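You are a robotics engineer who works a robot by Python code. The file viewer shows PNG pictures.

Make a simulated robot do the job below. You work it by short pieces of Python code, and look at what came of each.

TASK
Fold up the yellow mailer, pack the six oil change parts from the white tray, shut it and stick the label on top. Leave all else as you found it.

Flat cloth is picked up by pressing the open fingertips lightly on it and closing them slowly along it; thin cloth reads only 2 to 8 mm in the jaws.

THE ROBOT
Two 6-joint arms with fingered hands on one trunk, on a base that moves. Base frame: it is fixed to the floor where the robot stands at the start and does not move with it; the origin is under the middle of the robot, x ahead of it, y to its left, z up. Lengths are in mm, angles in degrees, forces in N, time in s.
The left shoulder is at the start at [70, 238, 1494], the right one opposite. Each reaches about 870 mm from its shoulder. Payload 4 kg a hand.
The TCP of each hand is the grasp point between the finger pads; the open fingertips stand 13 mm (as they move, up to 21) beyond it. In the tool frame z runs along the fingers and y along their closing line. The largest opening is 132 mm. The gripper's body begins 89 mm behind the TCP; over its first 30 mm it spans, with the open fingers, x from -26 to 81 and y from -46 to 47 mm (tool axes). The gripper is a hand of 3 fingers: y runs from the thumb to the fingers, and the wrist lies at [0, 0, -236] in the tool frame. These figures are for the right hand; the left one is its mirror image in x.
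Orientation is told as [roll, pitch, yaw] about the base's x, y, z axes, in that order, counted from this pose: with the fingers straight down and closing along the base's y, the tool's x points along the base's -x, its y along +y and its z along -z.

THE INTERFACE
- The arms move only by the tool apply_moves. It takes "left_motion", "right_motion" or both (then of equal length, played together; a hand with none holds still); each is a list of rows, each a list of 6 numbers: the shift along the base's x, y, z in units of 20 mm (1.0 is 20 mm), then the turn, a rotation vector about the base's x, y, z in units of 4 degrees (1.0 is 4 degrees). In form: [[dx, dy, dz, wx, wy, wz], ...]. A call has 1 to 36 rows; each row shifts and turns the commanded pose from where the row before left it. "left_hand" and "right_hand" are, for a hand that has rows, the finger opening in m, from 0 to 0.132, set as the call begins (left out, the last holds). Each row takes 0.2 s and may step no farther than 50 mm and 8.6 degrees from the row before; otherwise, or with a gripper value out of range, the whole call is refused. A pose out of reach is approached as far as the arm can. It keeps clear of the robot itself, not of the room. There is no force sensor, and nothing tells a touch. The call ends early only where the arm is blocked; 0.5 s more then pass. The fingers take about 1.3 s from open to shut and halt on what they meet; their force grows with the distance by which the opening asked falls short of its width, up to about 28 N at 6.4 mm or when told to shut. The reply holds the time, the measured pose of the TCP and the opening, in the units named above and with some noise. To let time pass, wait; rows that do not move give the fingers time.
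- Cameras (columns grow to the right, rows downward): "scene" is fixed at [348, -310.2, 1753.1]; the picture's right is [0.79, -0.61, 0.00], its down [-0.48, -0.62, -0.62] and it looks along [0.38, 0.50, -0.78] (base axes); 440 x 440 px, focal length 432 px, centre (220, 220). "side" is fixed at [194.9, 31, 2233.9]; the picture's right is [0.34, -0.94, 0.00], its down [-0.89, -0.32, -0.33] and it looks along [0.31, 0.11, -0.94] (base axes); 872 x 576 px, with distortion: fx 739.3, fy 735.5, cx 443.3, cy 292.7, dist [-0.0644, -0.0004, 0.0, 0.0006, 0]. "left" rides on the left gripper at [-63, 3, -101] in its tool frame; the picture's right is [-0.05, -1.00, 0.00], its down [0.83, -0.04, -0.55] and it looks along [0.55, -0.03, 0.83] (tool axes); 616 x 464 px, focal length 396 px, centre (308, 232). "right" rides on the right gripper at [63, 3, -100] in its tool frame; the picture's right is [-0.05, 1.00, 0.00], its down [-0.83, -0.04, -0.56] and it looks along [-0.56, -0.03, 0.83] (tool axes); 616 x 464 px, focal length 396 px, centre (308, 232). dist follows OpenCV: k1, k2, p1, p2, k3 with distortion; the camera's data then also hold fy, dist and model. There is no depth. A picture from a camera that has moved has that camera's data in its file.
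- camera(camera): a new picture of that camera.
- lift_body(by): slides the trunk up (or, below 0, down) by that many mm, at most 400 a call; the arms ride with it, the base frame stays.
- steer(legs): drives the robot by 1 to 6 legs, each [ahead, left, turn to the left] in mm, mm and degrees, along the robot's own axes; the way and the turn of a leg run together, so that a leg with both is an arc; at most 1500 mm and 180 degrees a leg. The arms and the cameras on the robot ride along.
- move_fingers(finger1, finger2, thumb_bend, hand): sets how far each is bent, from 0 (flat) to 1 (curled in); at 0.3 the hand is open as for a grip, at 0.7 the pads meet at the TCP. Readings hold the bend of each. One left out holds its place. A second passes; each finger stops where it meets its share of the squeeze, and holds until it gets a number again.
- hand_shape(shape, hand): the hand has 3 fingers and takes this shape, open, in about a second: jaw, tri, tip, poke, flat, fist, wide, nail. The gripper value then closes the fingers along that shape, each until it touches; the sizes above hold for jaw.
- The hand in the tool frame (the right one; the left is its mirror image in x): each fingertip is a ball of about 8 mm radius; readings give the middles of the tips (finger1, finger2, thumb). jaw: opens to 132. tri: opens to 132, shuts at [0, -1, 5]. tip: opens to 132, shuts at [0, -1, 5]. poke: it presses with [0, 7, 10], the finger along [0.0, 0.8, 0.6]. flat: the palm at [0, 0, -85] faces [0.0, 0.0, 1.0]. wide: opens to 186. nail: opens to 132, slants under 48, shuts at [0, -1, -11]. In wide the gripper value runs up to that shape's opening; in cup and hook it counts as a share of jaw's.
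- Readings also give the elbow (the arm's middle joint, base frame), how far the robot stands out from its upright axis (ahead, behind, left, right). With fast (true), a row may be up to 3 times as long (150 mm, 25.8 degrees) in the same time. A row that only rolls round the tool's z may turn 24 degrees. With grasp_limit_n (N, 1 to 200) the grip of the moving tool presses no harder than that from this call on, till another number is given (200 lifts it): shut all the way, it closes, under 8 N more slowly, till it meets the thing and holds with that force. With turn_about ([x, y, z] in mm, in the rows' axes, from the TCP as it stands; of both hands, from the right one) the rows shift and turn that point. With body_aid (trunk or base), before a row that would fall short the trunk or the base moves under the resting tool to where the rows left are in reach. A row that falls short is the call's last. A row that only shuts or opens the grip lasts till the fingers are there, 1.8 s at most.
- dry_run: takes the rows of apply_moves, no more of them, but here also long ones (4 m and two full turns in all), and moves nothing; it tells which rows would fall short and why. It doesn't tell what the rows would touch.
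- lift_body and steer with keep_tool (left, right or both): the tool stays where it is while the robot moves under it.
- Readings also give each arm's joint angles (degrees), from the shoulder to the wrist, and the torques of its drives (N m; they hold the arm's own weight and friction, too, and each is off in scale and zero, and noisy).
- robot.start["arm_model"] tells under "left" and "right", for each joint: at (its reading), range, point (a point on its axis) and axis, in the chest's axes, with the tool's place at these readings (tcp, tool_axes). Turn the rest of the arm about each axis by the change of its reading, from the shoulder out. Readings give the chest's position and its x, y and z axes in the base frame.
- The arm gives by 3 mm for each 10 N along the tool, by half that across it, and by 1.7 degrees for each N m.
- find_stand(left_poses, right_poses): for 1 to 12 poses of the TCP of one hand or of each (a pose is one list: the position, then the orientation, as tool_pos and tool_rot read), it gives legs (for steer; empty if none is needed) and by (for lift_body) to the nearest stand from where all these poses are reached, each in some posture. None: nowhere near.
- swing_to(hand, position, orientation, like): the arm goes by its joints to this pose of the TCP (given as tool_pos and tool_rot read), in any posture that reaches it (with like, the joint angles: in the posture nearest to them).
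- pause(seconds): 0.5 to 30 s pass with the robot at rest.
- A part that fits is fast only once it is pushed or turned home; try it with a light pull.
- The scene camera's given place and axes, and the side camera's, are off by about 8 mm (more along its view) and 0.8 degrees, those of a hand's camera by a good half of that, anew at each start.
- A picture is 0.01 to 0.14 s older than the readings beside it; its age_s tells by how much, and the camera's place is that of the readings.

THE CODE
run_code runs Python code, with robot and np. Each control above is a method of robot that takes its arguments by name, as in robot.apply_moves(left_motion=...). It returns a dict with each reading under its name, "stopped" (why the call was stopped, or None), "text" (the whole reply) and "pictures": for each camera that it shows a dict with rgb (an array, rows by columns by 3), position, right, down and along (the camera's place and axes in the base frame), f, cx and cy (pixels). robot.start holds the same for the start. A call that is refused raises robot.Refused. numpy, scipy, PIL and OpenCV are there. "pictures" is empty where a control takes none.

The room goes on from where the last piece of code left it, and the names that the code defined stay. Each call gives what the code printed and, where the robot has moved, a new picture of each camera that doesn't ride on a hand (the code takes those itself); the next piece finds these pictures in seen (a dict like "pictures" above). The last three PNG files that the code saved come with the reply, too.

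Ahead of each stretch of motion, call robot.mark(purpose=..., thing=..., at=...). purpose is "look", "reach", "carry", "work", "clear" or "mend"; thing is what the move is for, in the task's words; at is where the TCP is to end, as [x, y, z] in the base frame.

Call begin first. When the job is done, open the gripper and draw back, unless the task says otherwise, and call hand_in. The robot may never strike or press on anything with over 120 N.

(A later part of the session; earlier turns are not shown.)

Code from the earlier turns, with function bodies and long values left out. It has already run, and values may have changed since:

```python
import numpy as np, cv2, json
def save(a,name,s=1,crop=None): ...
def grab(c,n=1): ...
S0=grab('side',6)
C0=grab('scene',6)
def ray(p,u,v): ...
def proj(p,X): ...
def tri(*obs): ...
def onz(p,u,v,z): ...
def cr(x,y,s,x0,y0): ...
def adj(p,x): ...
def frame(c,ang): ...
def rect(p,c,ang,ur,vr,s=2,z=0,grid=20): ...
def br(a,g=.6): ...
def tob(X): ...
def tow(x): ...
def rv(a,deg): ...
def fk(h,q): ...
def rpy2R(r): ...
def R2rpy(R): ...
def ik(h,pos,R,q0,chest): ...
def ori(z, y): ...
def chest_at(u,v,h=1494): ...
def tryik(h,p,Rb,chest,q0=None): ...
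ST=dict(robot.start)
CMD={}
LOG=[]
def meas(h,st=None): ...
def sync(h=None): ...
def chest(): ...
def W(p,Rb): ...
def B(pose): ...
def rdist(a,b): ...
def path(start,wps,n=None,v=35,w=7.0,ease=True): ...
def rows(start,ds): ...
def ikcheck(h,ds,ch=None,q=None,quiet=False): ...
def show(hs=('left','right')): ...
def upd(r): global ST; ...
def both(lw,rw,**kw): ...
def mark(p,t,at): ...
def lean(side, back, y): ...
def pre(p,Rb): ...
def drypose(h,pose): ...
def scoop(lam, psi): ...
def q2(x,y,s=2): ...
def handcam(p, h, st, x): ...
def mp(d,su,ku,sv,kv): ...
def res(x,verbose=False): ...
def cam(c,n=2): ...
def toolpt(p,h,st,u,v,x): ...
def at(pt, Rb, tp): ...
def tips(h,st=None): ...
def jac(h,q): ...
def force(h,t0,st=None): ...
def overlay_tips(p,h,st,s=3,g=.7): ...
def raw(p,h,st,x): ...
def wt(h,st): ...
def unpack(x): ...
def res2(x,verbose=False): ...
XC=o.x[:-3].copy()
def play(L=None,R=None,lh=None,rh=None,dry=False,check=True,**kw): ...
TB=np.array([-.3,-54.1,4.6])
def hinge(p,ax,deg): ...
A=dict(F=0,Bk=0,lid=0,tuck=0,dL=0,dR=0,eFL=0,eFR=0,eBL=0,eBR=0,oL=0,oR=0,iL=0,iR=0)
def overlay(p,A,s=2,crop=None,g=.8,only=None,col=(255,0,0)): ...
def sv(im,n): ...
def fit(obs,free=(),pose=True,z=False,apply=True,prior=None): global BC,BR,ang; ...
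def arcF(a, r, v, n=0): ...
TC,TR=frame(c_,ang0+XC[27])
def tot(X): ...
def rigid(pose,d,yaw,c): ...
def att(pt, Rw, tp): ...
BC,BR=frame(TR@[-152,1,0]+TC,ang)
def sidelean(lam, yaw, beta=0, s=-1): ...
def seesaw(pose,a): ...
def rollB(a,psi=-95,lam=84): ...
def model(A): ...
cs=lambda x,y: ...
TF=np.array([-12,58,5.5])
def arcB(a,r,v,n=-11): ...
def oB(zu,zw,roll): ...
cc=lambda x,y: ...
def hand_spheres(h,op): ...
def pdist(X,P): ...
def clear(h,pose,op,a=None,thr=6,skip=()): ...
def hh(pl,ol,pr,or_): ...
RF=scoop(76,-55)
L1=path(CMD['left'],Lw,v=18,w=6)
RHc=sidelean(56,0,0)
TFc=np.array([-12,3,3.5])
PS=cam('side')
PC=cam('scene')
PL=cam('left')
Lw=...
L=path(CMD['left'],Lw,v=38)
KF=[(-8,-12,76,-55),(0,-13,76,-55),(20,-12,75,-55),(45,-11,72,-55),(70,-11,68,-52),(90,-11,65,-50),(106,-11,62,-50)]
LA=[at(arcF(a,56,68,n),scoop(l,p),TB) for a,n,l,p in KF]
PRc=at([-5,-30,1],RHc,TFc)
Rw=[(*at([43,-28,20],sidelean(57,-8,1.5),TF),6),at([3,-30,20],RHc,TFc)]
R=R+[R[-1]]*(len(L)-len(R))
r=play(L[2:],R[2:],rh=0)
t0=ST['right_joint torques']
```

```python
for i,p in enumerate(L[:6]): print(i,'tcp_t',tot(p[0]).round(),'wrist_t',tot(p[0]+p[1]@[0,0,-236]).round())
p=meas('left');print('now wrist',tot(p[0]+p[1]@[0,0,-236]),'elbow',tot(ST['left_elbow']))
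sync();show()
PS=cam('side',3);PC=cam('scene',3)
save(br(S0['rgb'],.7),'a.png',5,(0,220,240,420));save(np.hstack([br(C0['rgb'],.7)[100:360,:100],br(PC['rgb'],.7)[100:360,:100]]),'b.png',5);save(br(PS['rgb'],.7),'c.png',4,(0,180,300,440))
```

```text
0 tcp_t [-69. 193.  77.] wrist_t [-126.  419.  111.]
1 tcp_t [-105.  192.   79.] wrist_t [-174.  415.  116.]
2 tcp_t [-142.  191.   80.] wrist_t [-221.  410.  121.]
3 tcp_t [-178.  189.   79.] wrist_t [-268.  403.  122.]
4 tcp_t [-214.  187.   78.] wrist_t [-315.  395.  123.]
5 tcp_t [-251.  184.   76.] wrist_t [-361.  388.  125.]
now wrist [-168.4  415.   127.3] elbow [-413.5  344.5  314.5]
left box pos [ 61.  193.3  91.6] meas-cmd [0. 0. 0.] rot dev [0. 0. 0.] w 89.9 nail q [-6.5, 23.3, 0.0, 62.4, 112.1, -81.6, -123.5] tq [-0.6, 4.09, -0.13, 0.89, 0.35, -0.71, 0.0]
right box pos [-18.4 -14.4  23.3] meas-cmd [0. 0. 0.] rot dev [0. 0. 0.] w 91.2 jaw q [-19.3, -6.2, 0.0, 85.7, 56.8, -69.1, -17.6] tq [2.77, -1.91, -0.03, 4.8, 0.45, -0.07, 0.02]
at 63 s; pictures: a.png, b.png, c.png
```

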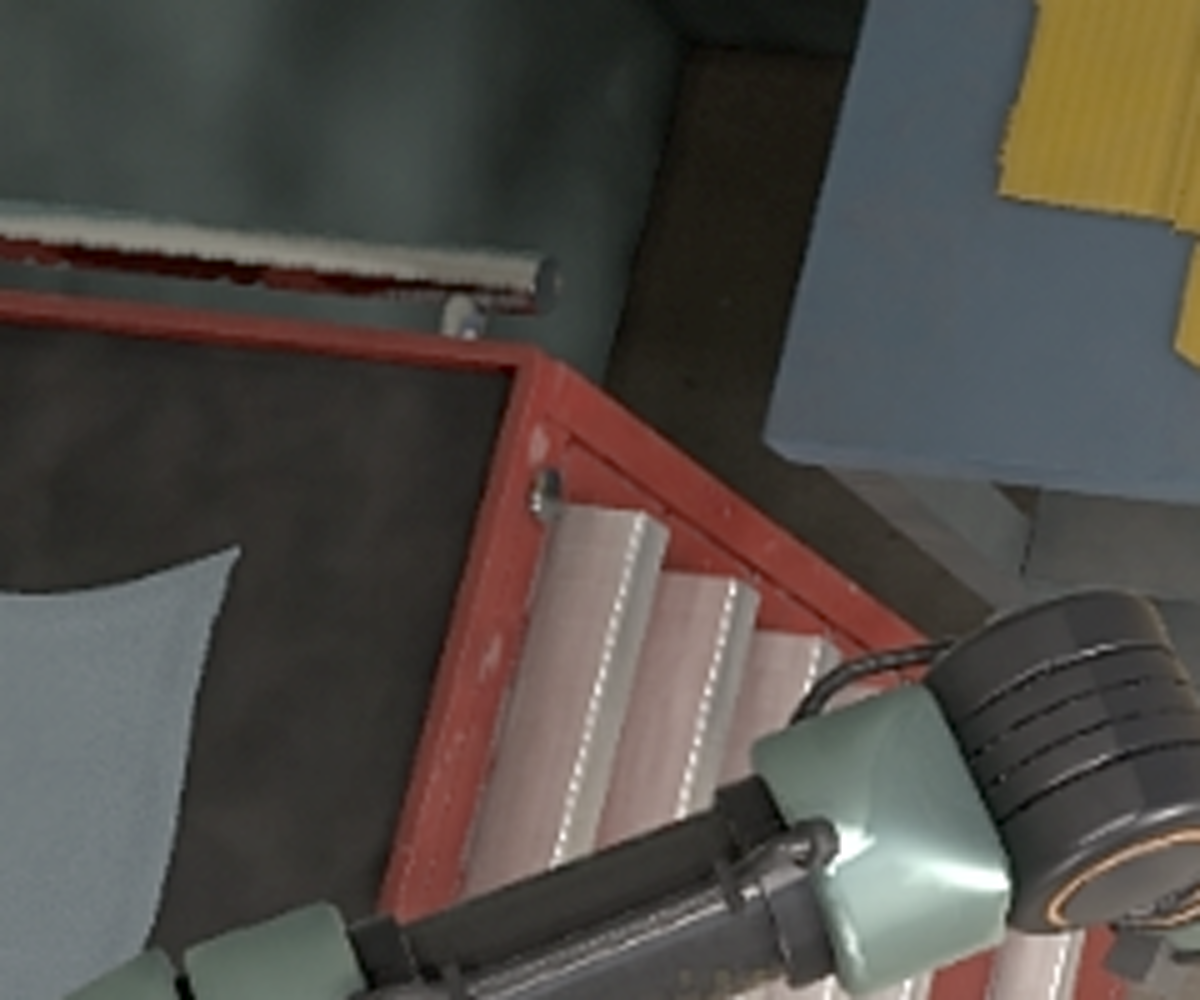

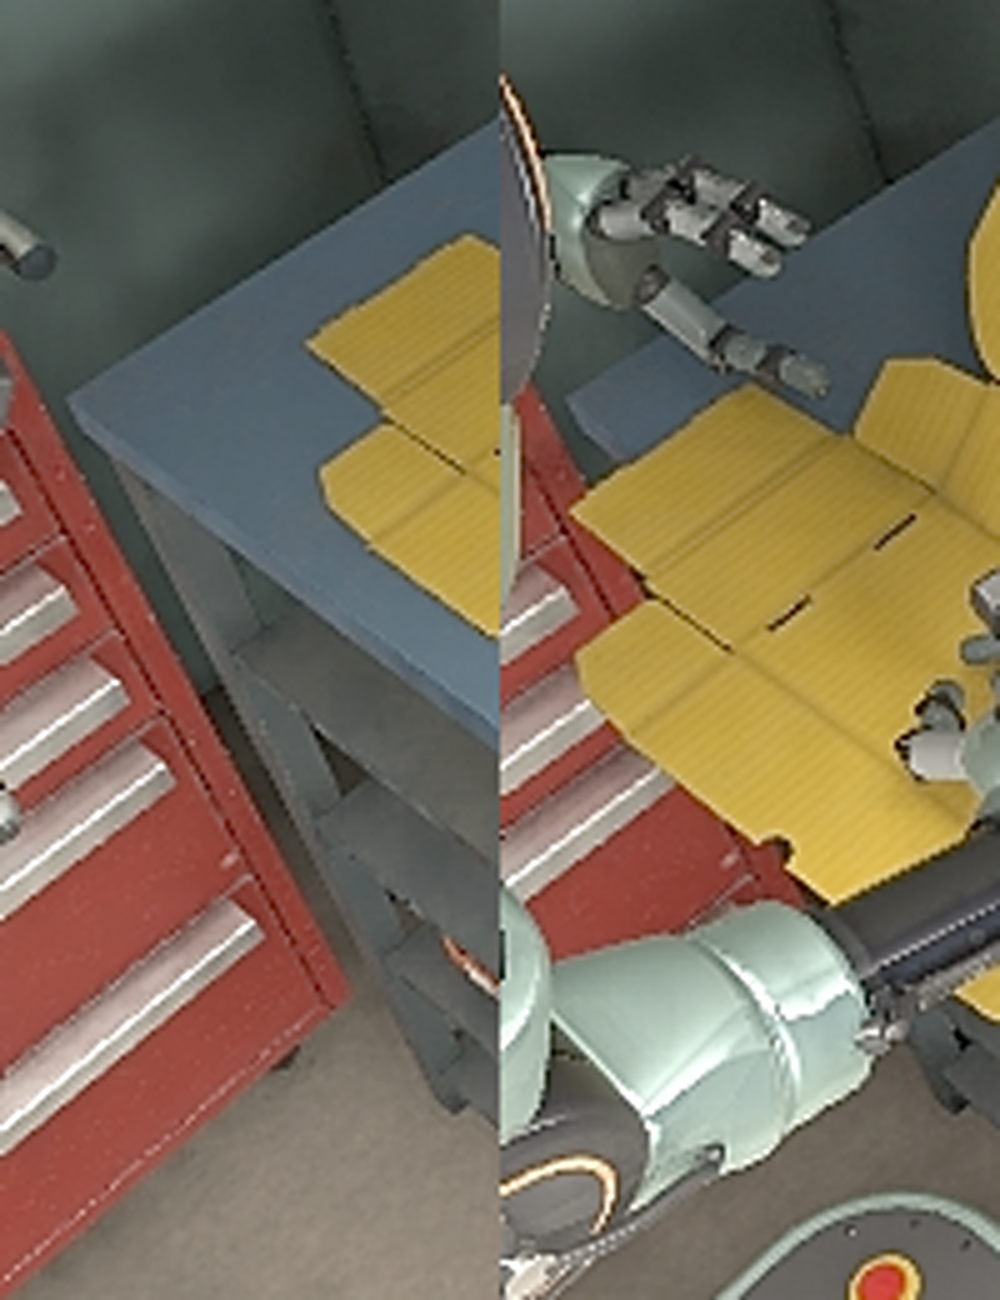

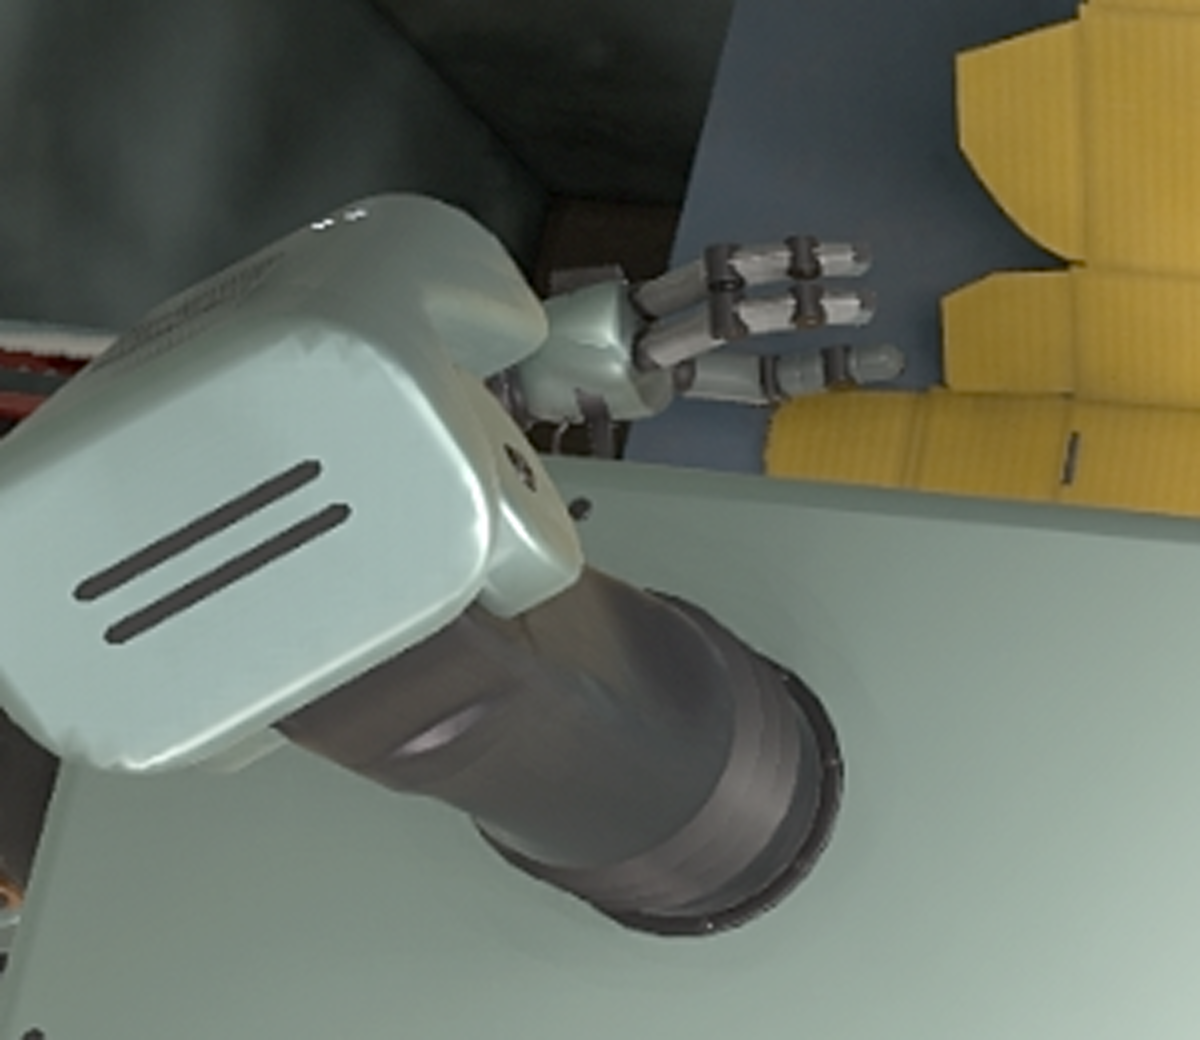

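```python
Sx=adj(S0,XC[:6]);Cx=adj(C0,XC[6:12])
cS=lambda x,y:cr(x,y,5,0,220);cC=lambda x,y:cr(x,y,5,0,100)
for nm,a,b in(('bar end',(546,282),(37,262)),('handle1',(668,528),(20,512)),('handle2',(757,593),(76,610)),('handle3',(840,650),(126,705)),('lock',(545,492),(2,385)),('table corner',(766,440),(68,400))):
    X,e=tri((Sx,*cS(*a)),(Cx,*cC(*b)));print(nm,tot(X),np.array(e))
for z in(60,70,80,90):print(z,tot(onz(Sx,*cS(535,347),TC[2]+z)),tot(onz(Sx,*cS(395,915),TC[2]+z)))
print('bottom corner',[tot(onz(Cx,*cC(349,997),z)) for z in(100,130)])
a=C0['rgb'][200:360,:60].astype(float);b=PC['rgb'][200:360,:60].astype(float)
save(np.hstack([C0['rgb'][170:380,:80],PC['rgb'][170:380,:80]]),'a.png',5)
print(LOG[-2]['left_joint torques'],LOG[-2]['left_tool_pos'],LOG[-2]['time_s'])
```

```text
bar end [-118.9  426.1    5.9] [0.4 0.4]
handle1 [-187.6  421.6 -141.5] [10.6 10.6]
handle2 [-189.4  417.8 -235.1] [9.8 9.8]
handle3 [-191.4  415.  -334.1] [11. 11.]
lock [-174.1  444.9  -73.6] [9.5 9.5]
table corner [-171.   326.2   -3.4] [0. 0.]
60 [-161.6  394.9   60. ] [-379.7  392.    60. ]
70 [-164.6  389.7   70. ] [-380.9  386.7   70. ]
80 [-167.5  384.4   80. ] [-382.2  381.4   80. ]
90 [-170.4  379.1   90. ] [-383.5  376.2   90. ]
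bottom corner [array([-167. ,  400.2, -782.6]), array([-172.6,  381.2, -752.6])]
[-27.49, -4.61, -0.08, -13.32, 0.26, -0.95, -0.04] [526.3, 597.2, 966.1] 58.7
at 63 s; pictures: a.png
```

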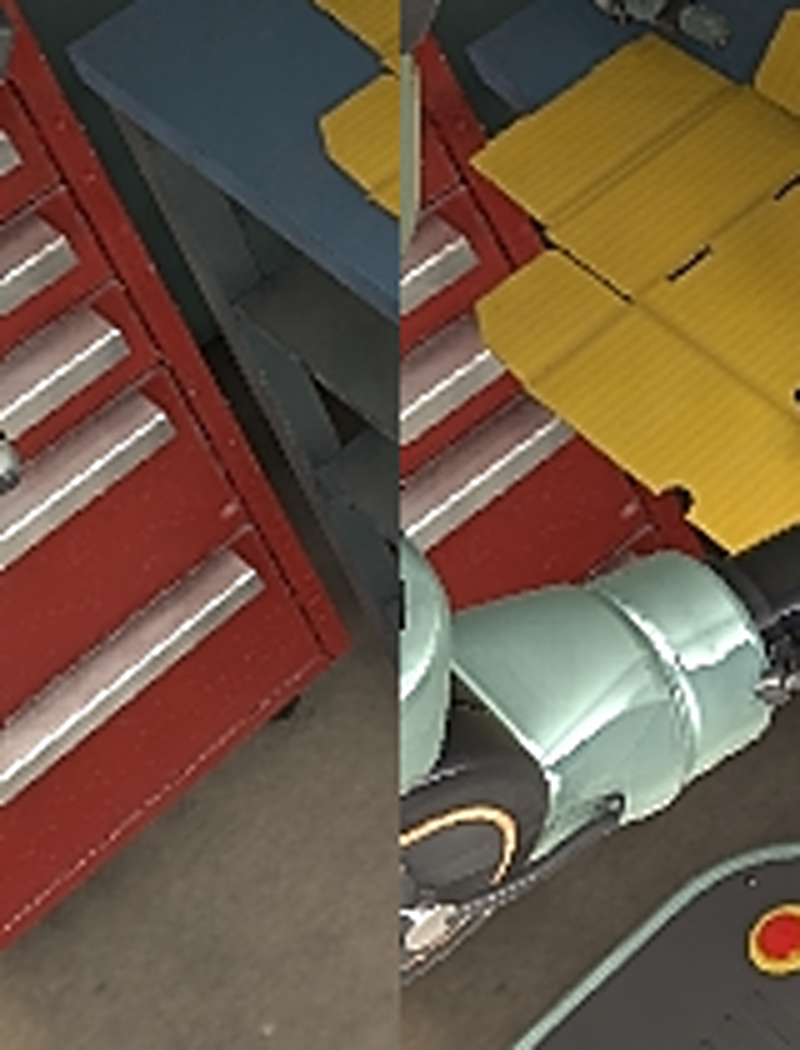

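```python
OBST={'chest':((-1000,372,-900),(-150,900,82)),'bar':((-140,415,-20),(-100,900,30)),'table':((-171,-835,-880),(335,330,-2.5)),'tray':((-130,-672,-3),(25,-328,42)),'disp':((-178,-825,-3),(-25,-695,72))}
CARD=np.array([(44,-280,0),(194,-280,266),(194,-708,266),(44,-708,0)],float)
def boxd(X,b): return np.linalg.norm(np.maximum(0,np.maximum(np.array(b[0])-X,X-np.array(b[1]))),axis=1)
def room(h,ds,op,skip=(),q=None,ch=None,verbose=True):
    ch=ch or chest();cp,cR=ch;q=np.array(ST[h+'_joint angles']) if q is None else q;S,nm=hand_spheres(h,op);S[nm.index('wrist'),3]=62;worst={}
    for i,(p,R) in enumerate(ds):
        q,e,m=ik(h,p,R,q,ch);_,_,P=fk(h,q);el=cp+cR@P[3];wr=p+R@[0,0,-236]
        arm=np.array([el*(1-t)+wr*t for t in np.linspace(0,.85,7)]);X=tot(np.vstack([S[:,:3]@R.T+p,arm]));rad=np.r_[S[:,3],70,[52]*6];names=nm+['arm']*7
        for k in list(OBST)+['card']:
            if k in skip:continue
            d=(pdist(X,CARD) if k=='card' else boxd(X,OBST[k]))-rad
            if k=='table':d=np.where([n[0] in'TAB' for n in names],99,d)
            j=d.argmin()
            if k not in worst or d[j]<worst[k][0]:worst[k]=(round(d[j]),names[j],i)
    bad={k:v for k,v in worst.items() if v[0]<8}
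    if verbose:print(h,'room',{k:v for k,v in worst.items() if v[0]<40})
    return bad
_play2=play
def play(L=None,R=None,lh=None,rh=None,dry=False,skip=(),**kw):
    for h,d,o_ in(('left',L,lh),('right',R,rh)):
        if d:
            bad=room(h,d,max(o_ or 0,ST[h+'_width']),skip,verbose=dry)
            if bad and not dry: raise RuntimeError('too near, not moved: %s'%bad)
    return _play2(L,R,lh,rh,dry,**kw)
r=upd(robot.pause(seconds=.5));sync();show();print(tips('right'))
RF=scoop(76,-50)
up=(CMD['left'][0]+[0,0,25],CMD['left'][1])
Lw=[at((55,180,62),scoop(76,-74),TB),at((-40,130,55),scoop(74,-58),TB),at((-150,100,22),RF,TB),at((-168,95,-24),RF,TB),(*at((-124,62,-24),RF,TB),20)]
L=path(CMD['left'],Lw,v=38);play(L,dry=True)
for p in L:print(clear('left',p,90),end=' ')
KF=[(0,-15,76,-50),(20,-12,75,-50),(45,-11,72,-50),(70,-11,68,-50),(90,-11,65,-50),(104,-11,62,-50)]
LA=[at(arcF(a,56,62,n),scoop(l,p),TB) for a,n,l,p in KF];q=ikcheck('left',L,quiet=True)[0];room('left',LA,90,q=q);ikcheck('left',LA,q=q)
```

```text
left box pos [ 65.2 192.   89.4] meas-cmd [0. 0. 0.] rot dev [0. 0. 0.] w 89.9 nail q [-5.9, 23.0, 0.0, 61.5, 111.9, -81.9, -123.8] tq [1.42, 3.83, -0.12, 1.46, 0.43, -0.38, 0.0]
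right box pos [-14.  -16.3  21.9] meas-cmd [0. 0. 0.] rot dev [0. 0. 0.] w 0.2 jaw q [-18.9, -6.1, 0.0, 85.2, 56.8, -69.1, -17.5] tq [2.22, -2.43, -0.15, 4.78, 0.55, -0.14, -0.02]
[[ -7.8  -5.2  29.3]
 [ -8.5 -18.4   9.2]
 [-21.7 -12.   19.2]]
left room {'chest': (7, 'wrist', 0)}
left rows 12 ik err 0.0 margin 10 maxstep 13 end q [ -42.    1.    0.   80.  116.  -54. -145.] []
every row is in reach

[] [] [] [] [] [] [] [] [] [] [] ['F:T2 5'] left room {}
left rows 6 ik err 0.0 margin 5 maxstep 13 end q [-47.  -5.   0. 113.  70. -46. -97.] []
at 63 s; pictures: scene, side
```

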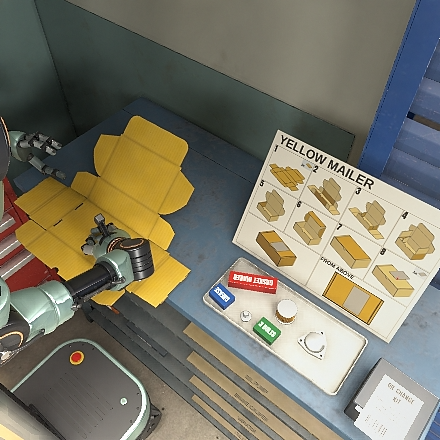

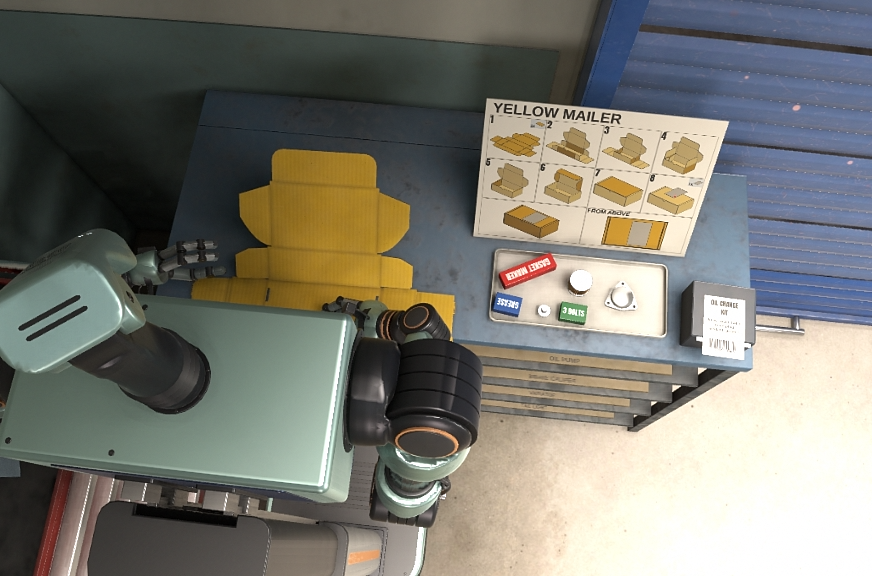

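```python
up=(CMD['left'][0]+BR@[4,-6,24],CMD['left'][1])
L=path(CMD['left'],[up]+Lw,v=38)
TFc=np.array(ST['right_fingertips'][1]);print(TFc)
PRc=at([3,-30,2],RHc,TFc)
R=path(CMD['right'],[(CMD['right'][0]+[0,0,8],CMD['right'][1]),at([3,-30,17],RHc,TFc),PRc],n=len(L),v=8)
mark('reach','yellow mailer front wall',L[-1][0])
r=play(L,R);show();print(tips('right'),force('right',t0),tips('left')[2]);tl0=ST['left_joint torques']
PL=cam('left');PC=cam('scene');sv(overlay(PL,A),'a.png');sv(overlay(PC,A,5,(0,80,240,320)),'b.png')
```

```text
[-11.6   5.4   5.8]
Traceback (most recent call last):
  File "code52", line 8, in <module>
    r=play(L,R);show();print(tips('right'),force('right',t0),tips('left')[2]);tl0=ST['left_joint torques']
  File "code51", line 24, in play
    if bad and not dry: raise RuntimeError('too near, not moved: %s'%bad)
                        ^^^^^^^^^^^^^^^^^^^^^^^^^^^^^^^^^^^^^^^^^^^^^^^^^
RuntimeError: too near, not moved: {'chest': (-2, 'wrist', 0)}
at 63 s; pictures: none, as the robot has not moved
```

```python
print([round(float(boxd(tot(p[0]+p[1]@[0,0,-236])[None],OBST['chest'])[0])) for p in [CMD['left']]+L])
assert not room('left',L[1:],90)
r=play(L,R,skip=('chest',));show();print(tips('right'),force('right',t0),tips('left')[2]);tl0=ST['left_joint torques']
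PL=cam('left');PC=cam('scene');sv(overlay(PL,A),'a.png');sv(overlay(PC,A,5,(0,80,240,320)),'b.png')
```

```text
[43, 60, 88, 91, 98, 112, 112, 116, 123, 120, 124, 135, 146, 151]
left room {'chest': (26, 'wrist', 0)}
left box pos [-120.8   55.9   30.2] meas-cmd [-2.5  0.3  0.6] rot dev [ 0.2  0.1 -0.1] w 89.9 nail q [-42.0, 0.6, 0.0, 80.1, 116.1, -54.3, -145.0] tq [-4.6, 0.17, -0.11, 3.61, 0.42, -0.93, -0.02]
right box pos [  0.2 -25.1  19.6] meas-cmd [2.6 3.2 4.7] rot dev [-0.2 -0.4 -0.4] w 0.2 jaw q [-10.9, -4.5, 0.0, 80.0, 53.1, -78.2, -17.8] tq [1.0, 2.13, -0.14, 1.41, -1.88, 0.71, -0.05]
[[ -0.6 -15.6  28. ]
 [ -1.8 -30.5   7.9]
 [ -2.4 -23.5  19.1]] [-0.9  5.2  9.7] [-127.    62.7  -23.2]
at 67 s; pictures: scene, side, a.png, b.png
```

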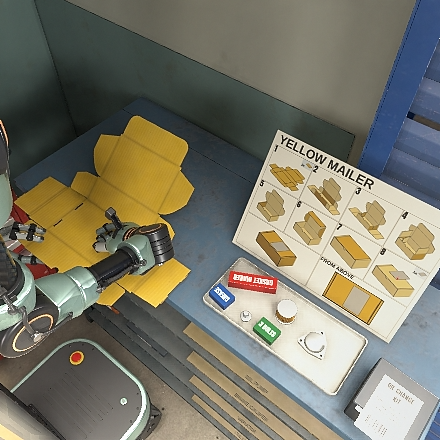

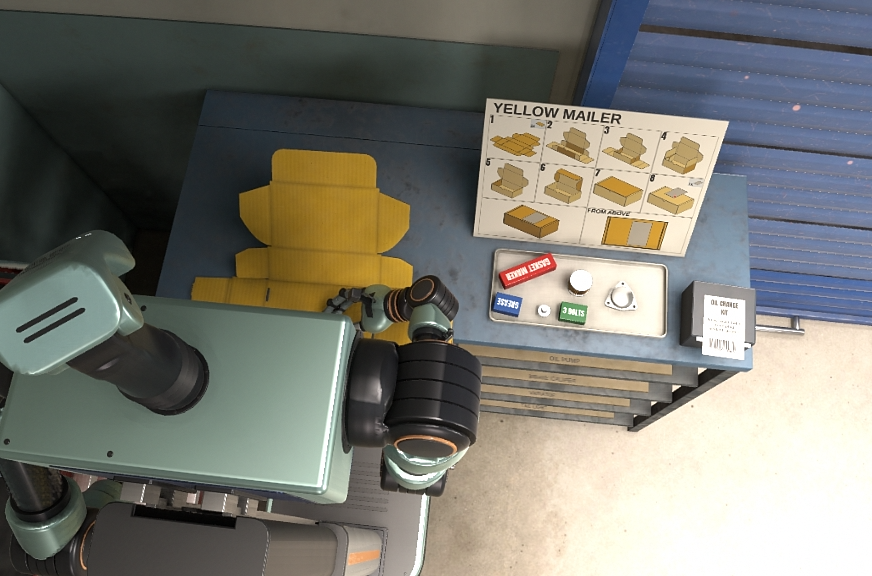

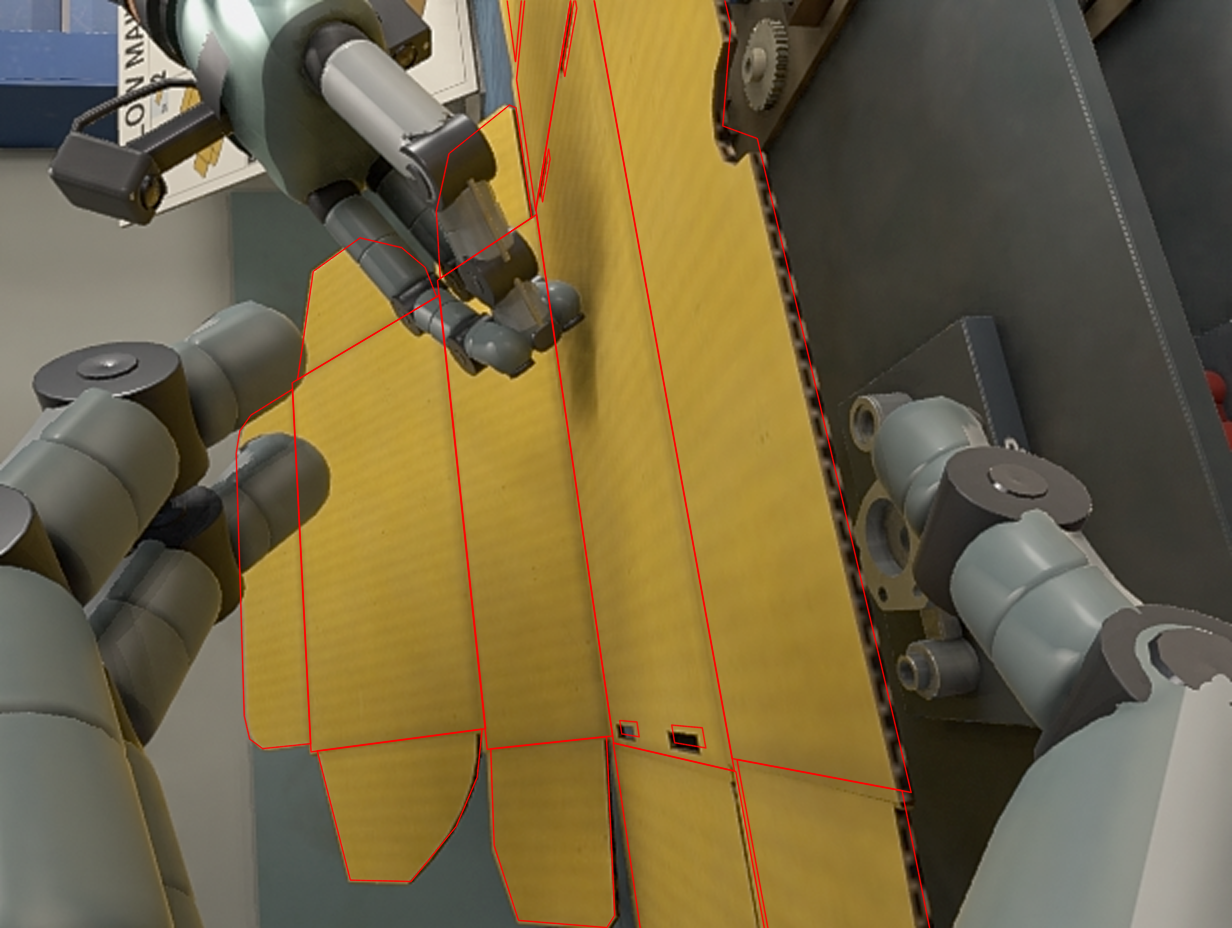

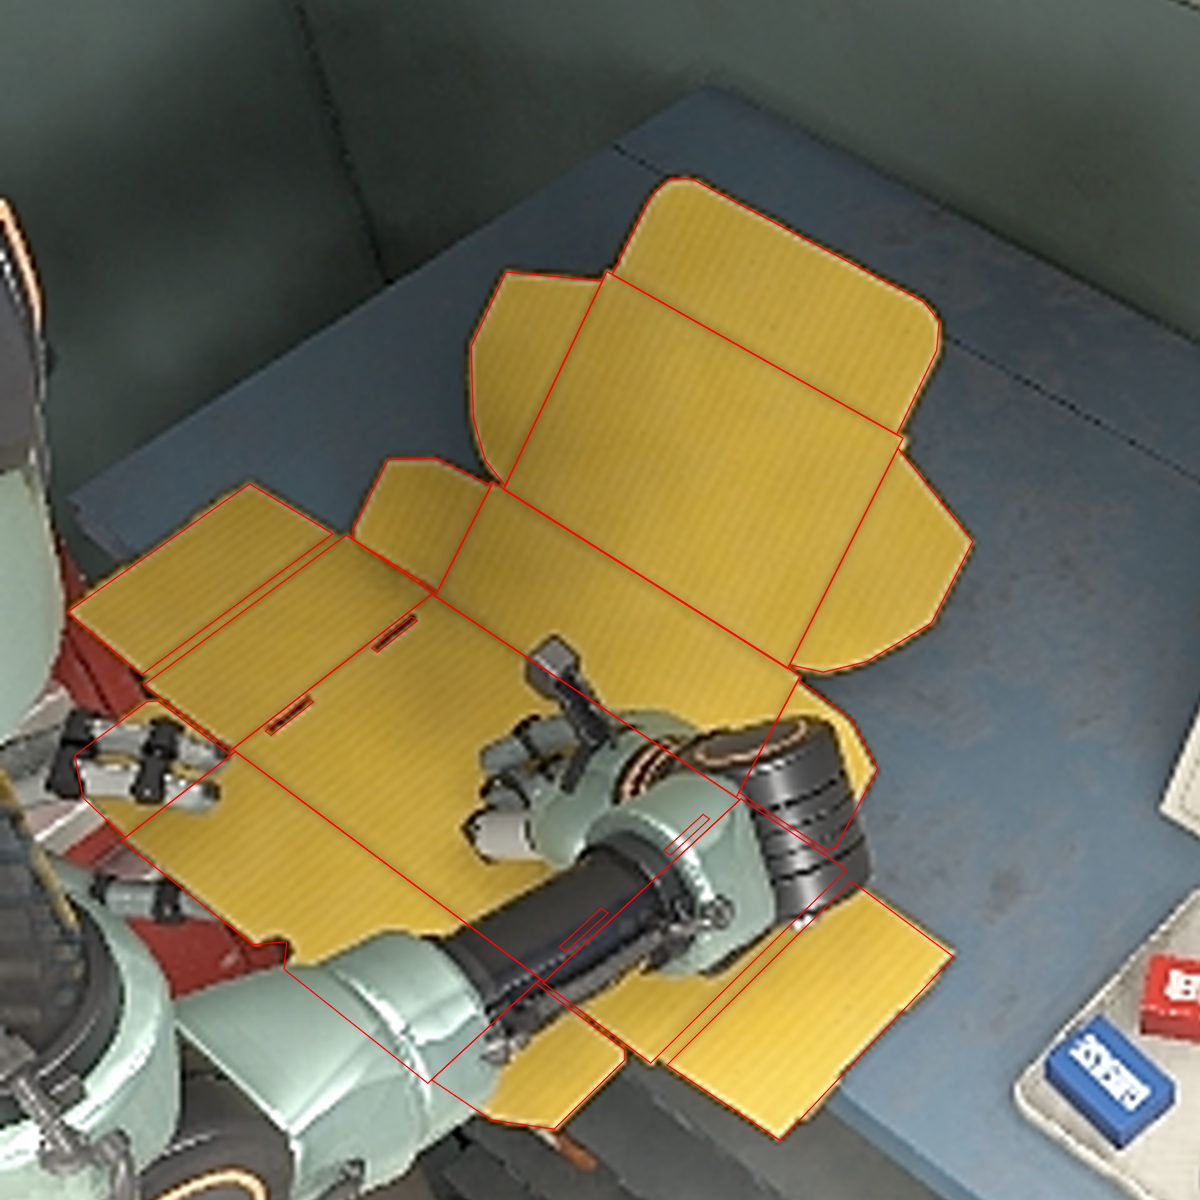

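```python
PRc=at([4,-30,-.5],RHc,TFc)
L=path(CMD['left'],LA,v=10,w=4);R=path(CMD['right'],[PRc],n=2)
mark('work','yellow mailer front wall',L[-1][0])
r=play(L,R);show();print(tips('right'),force('right',t0),tips('left')[2],r['left_fingertips'])
A['F']=98
PL=cam('left');PR=cam('right');PC=cam('scene');sv(overlay(PL,A),'a.png');sv(overlay(PC,A,5,(0,80,240,320)),'b.png');sv(overlay(PR,A),'c.png');tl1=ST['left_joint torques']
```

```text
left box pos [-54.2  47.2 108. ] meas-cmd [-4.3  1.3  1.1] rot dev [-0.   0.6  0. ] w 88.4 nail q [-47.5, -5.1, 0.0, 114.0, 68.7, -46.0, -95.7] tq [-2.21, -1.42, -0.11, 7.8, 0.64, 0.85, -0.21]
right box pos [  1.9 -24.   19. ] meas-cmd [3.3 4.3 6.6] rot dev [ 0.  -0.6 -0.6] w 0.2 jaw q [-10.4, -4.5, 0.0, 79.3, 53.3, -78.0, -18.0] tq [-0.78, 3.35, -0.17, -0.35, -2.85, 0.78, -0.15]
[[  1.1 -14.6  27.5]
 [ -1.7 -29.9   7.9]
 [  0.7 -23.6  17.8]] [ 0.1  5.2 14.7] [-68.2  63.9  59.7] [[-11.8, 52.7, 4.9], [12.5, 53.4, 4.8], [0.5, -52.9, 3.8]]
at 70 s; pictures: scene, side, a.png, b.png, c.png
```

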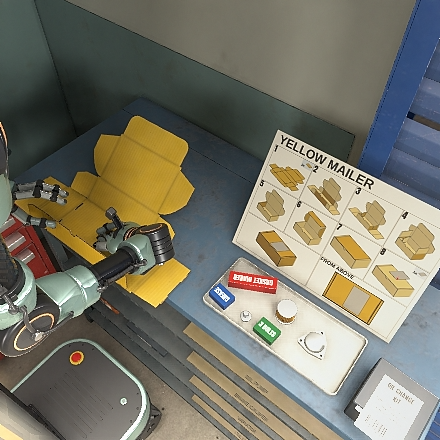

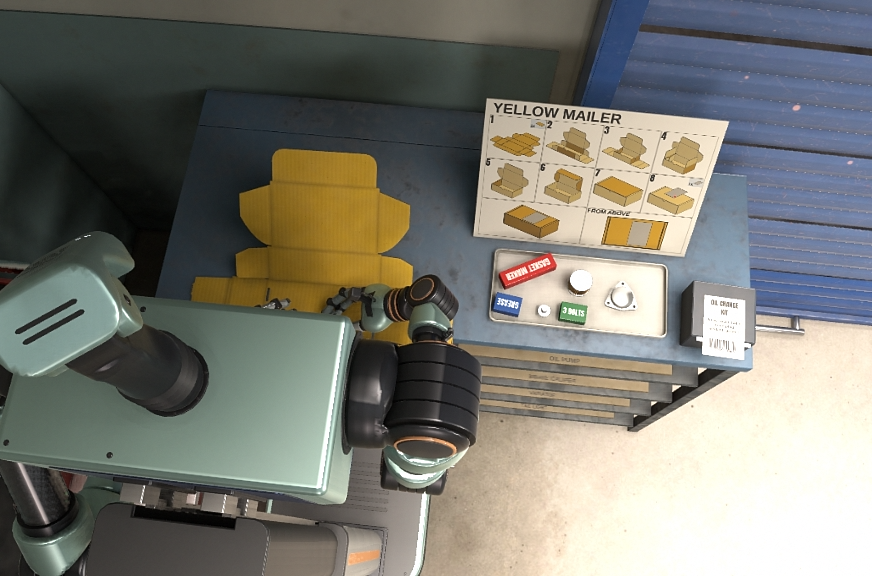

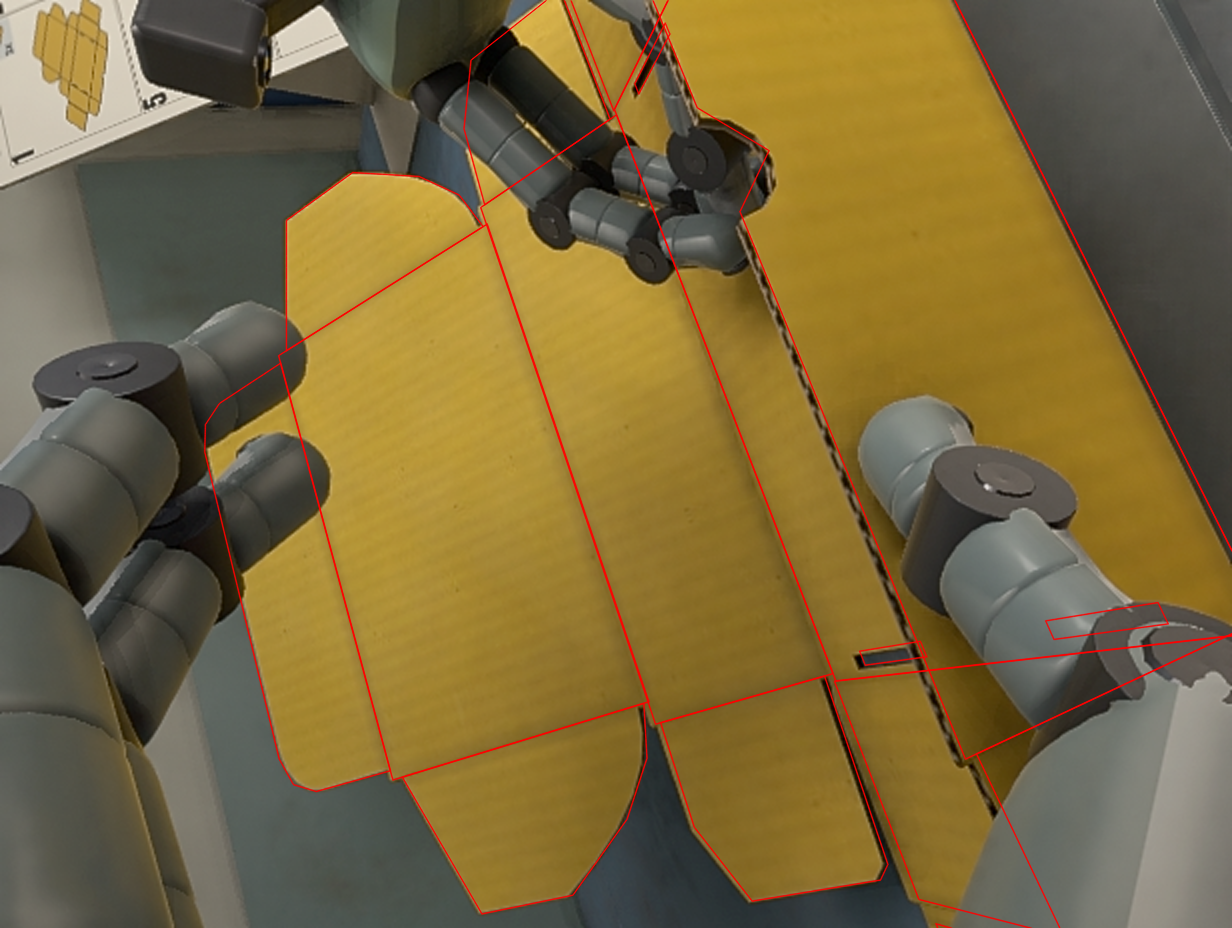

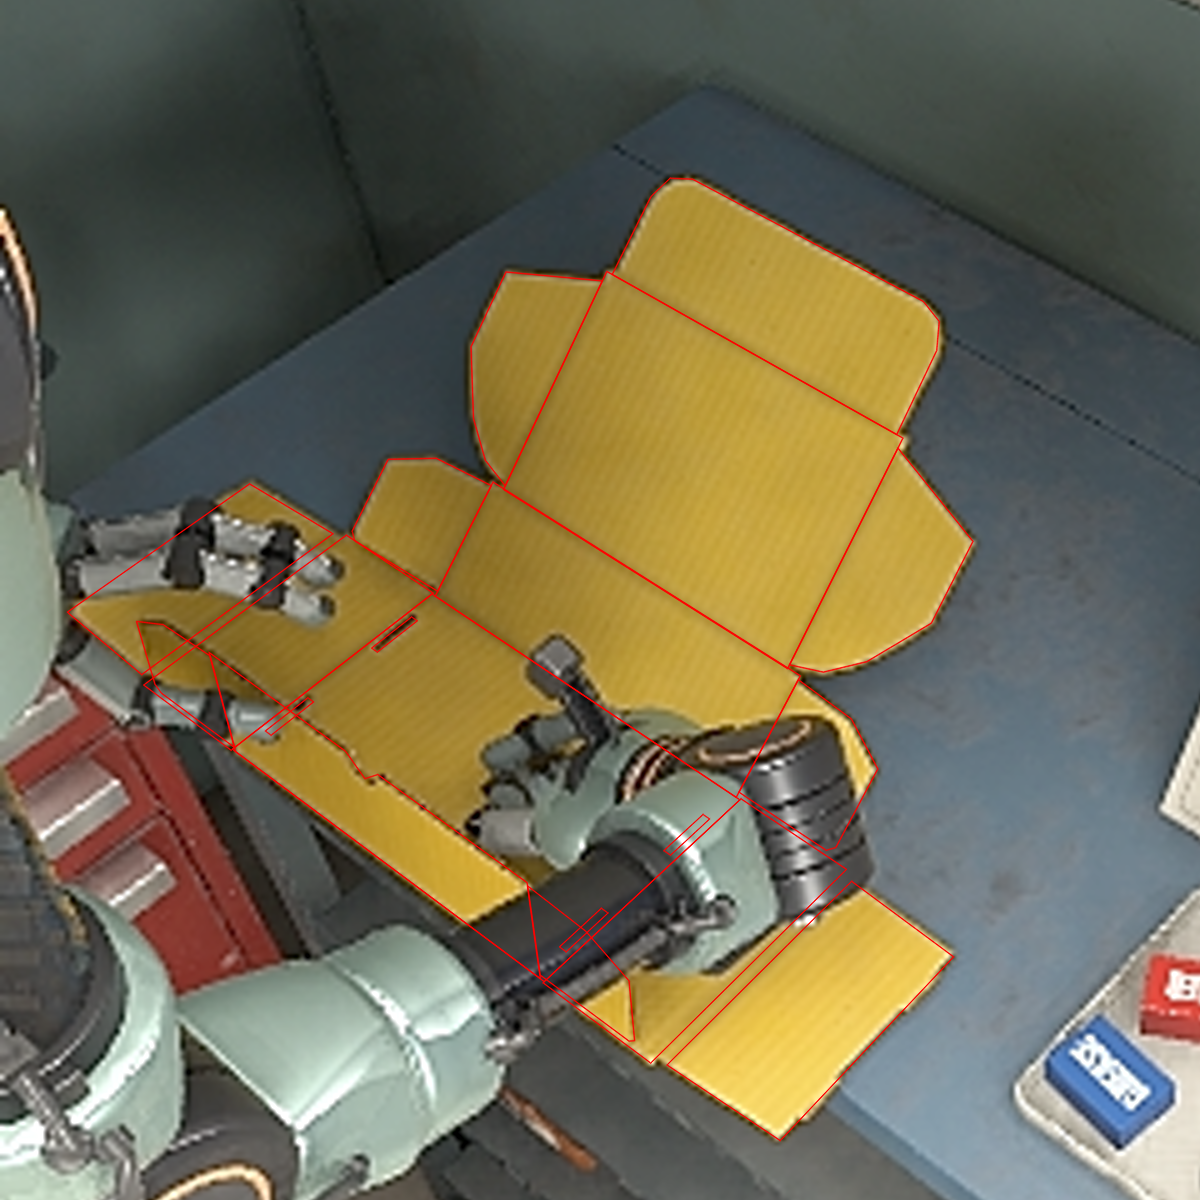

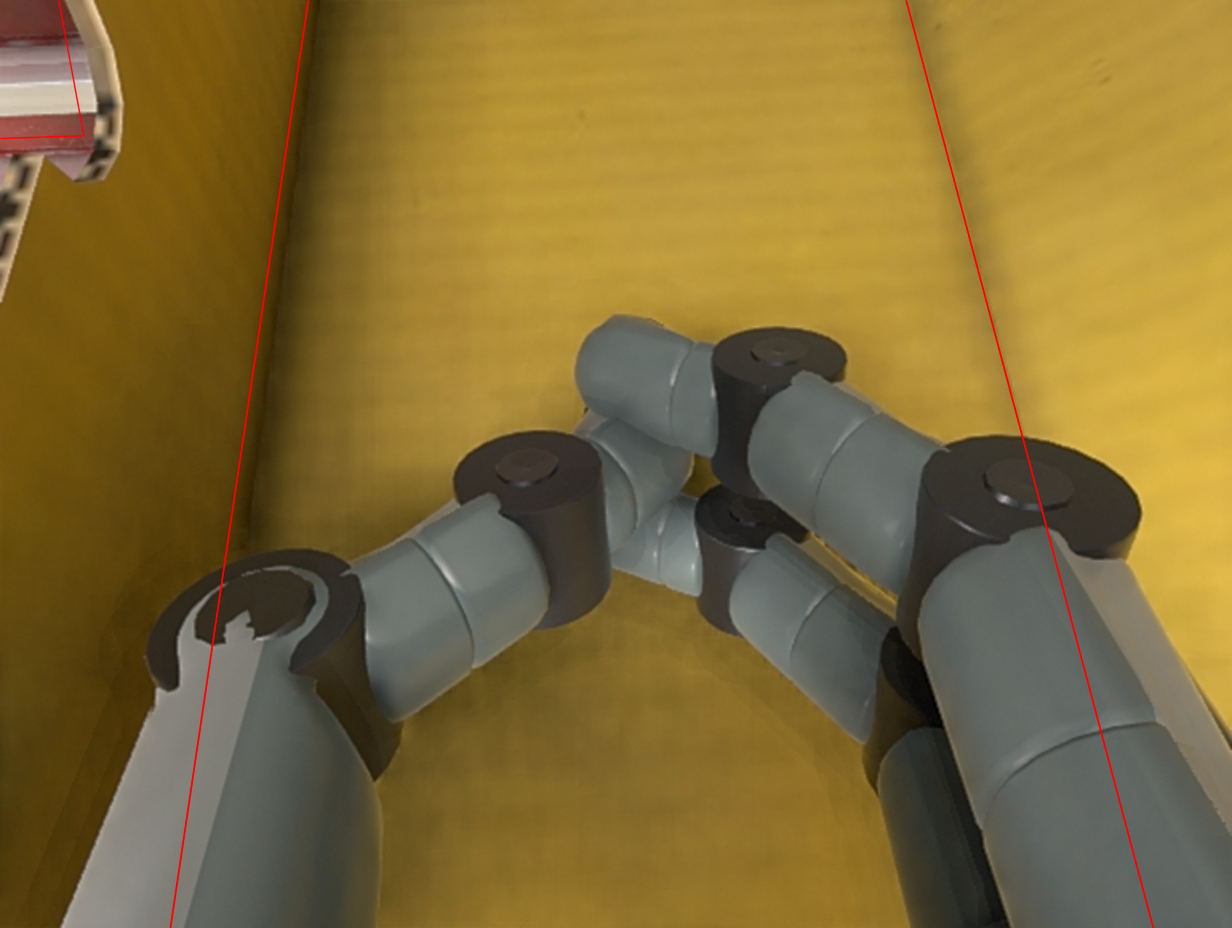

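```python
Pa=cam('left',3);r=upd(robot.pause(seconds=5));Pb=cam('left',3);print(tl1,r['left_joint torques'],r['left_fingertips'])
d=np.abs(Pa['rgb'].astype(int)-Pb['rgb'].astype(int)).max(2);sv(np.clip(d*6,0,255).astype(np.uint8),'c.png')
L=path(CMD['left'],[at(arcF(a,56,62+(104-a)*.15,-11),scoop(l,-50),TB) for a,l in((85,64),(60,66),(30,68))],v=14,w=4)
mark('clear','yellow mailer front wall',L[-1][0])
r=play(L);show(['left']);print(tips('left')[2],r['left_fingertips'])
A['F']=50
PL=cam('left');PC=cam('scene');sv(overlay(PL,A),'a.png');sv(overlay(PC,A,5,(0,80,240,320)),'b.png')
```

```text
[-2.21, -1.42, -0.11, 7.8, 0.64, 0.85, -0.21] [-1.8, -1.73, -0.13, 6.71, 0.63, 0.38, -0.2] [[-11.8, 52.7, 4.9], [12.5, 53.4, 4.8], [0.2, -53.9, 3.8]]
left box pos [-112.1   62.9   72.3] meas-cmd [-1.9  1.8  1.9] rot dev [-0.   0.  -0.1] w 89.7 nail q [-50.5, 0.5, 0.0, 100.7, 98.8, -44.8, -124.9] tq [-5.21, 0.16, -0.14, 4.68, 0.46, -0.6, 0.01]
[-123.4   74.4   19.7] [[-11.8, 52.7, 4.9], [12.5, 53.4, 4.8], [-1.2, -54.8, 4.8]]
at 77 s; pictures: scene, side, c.png, a.png, b.png
```

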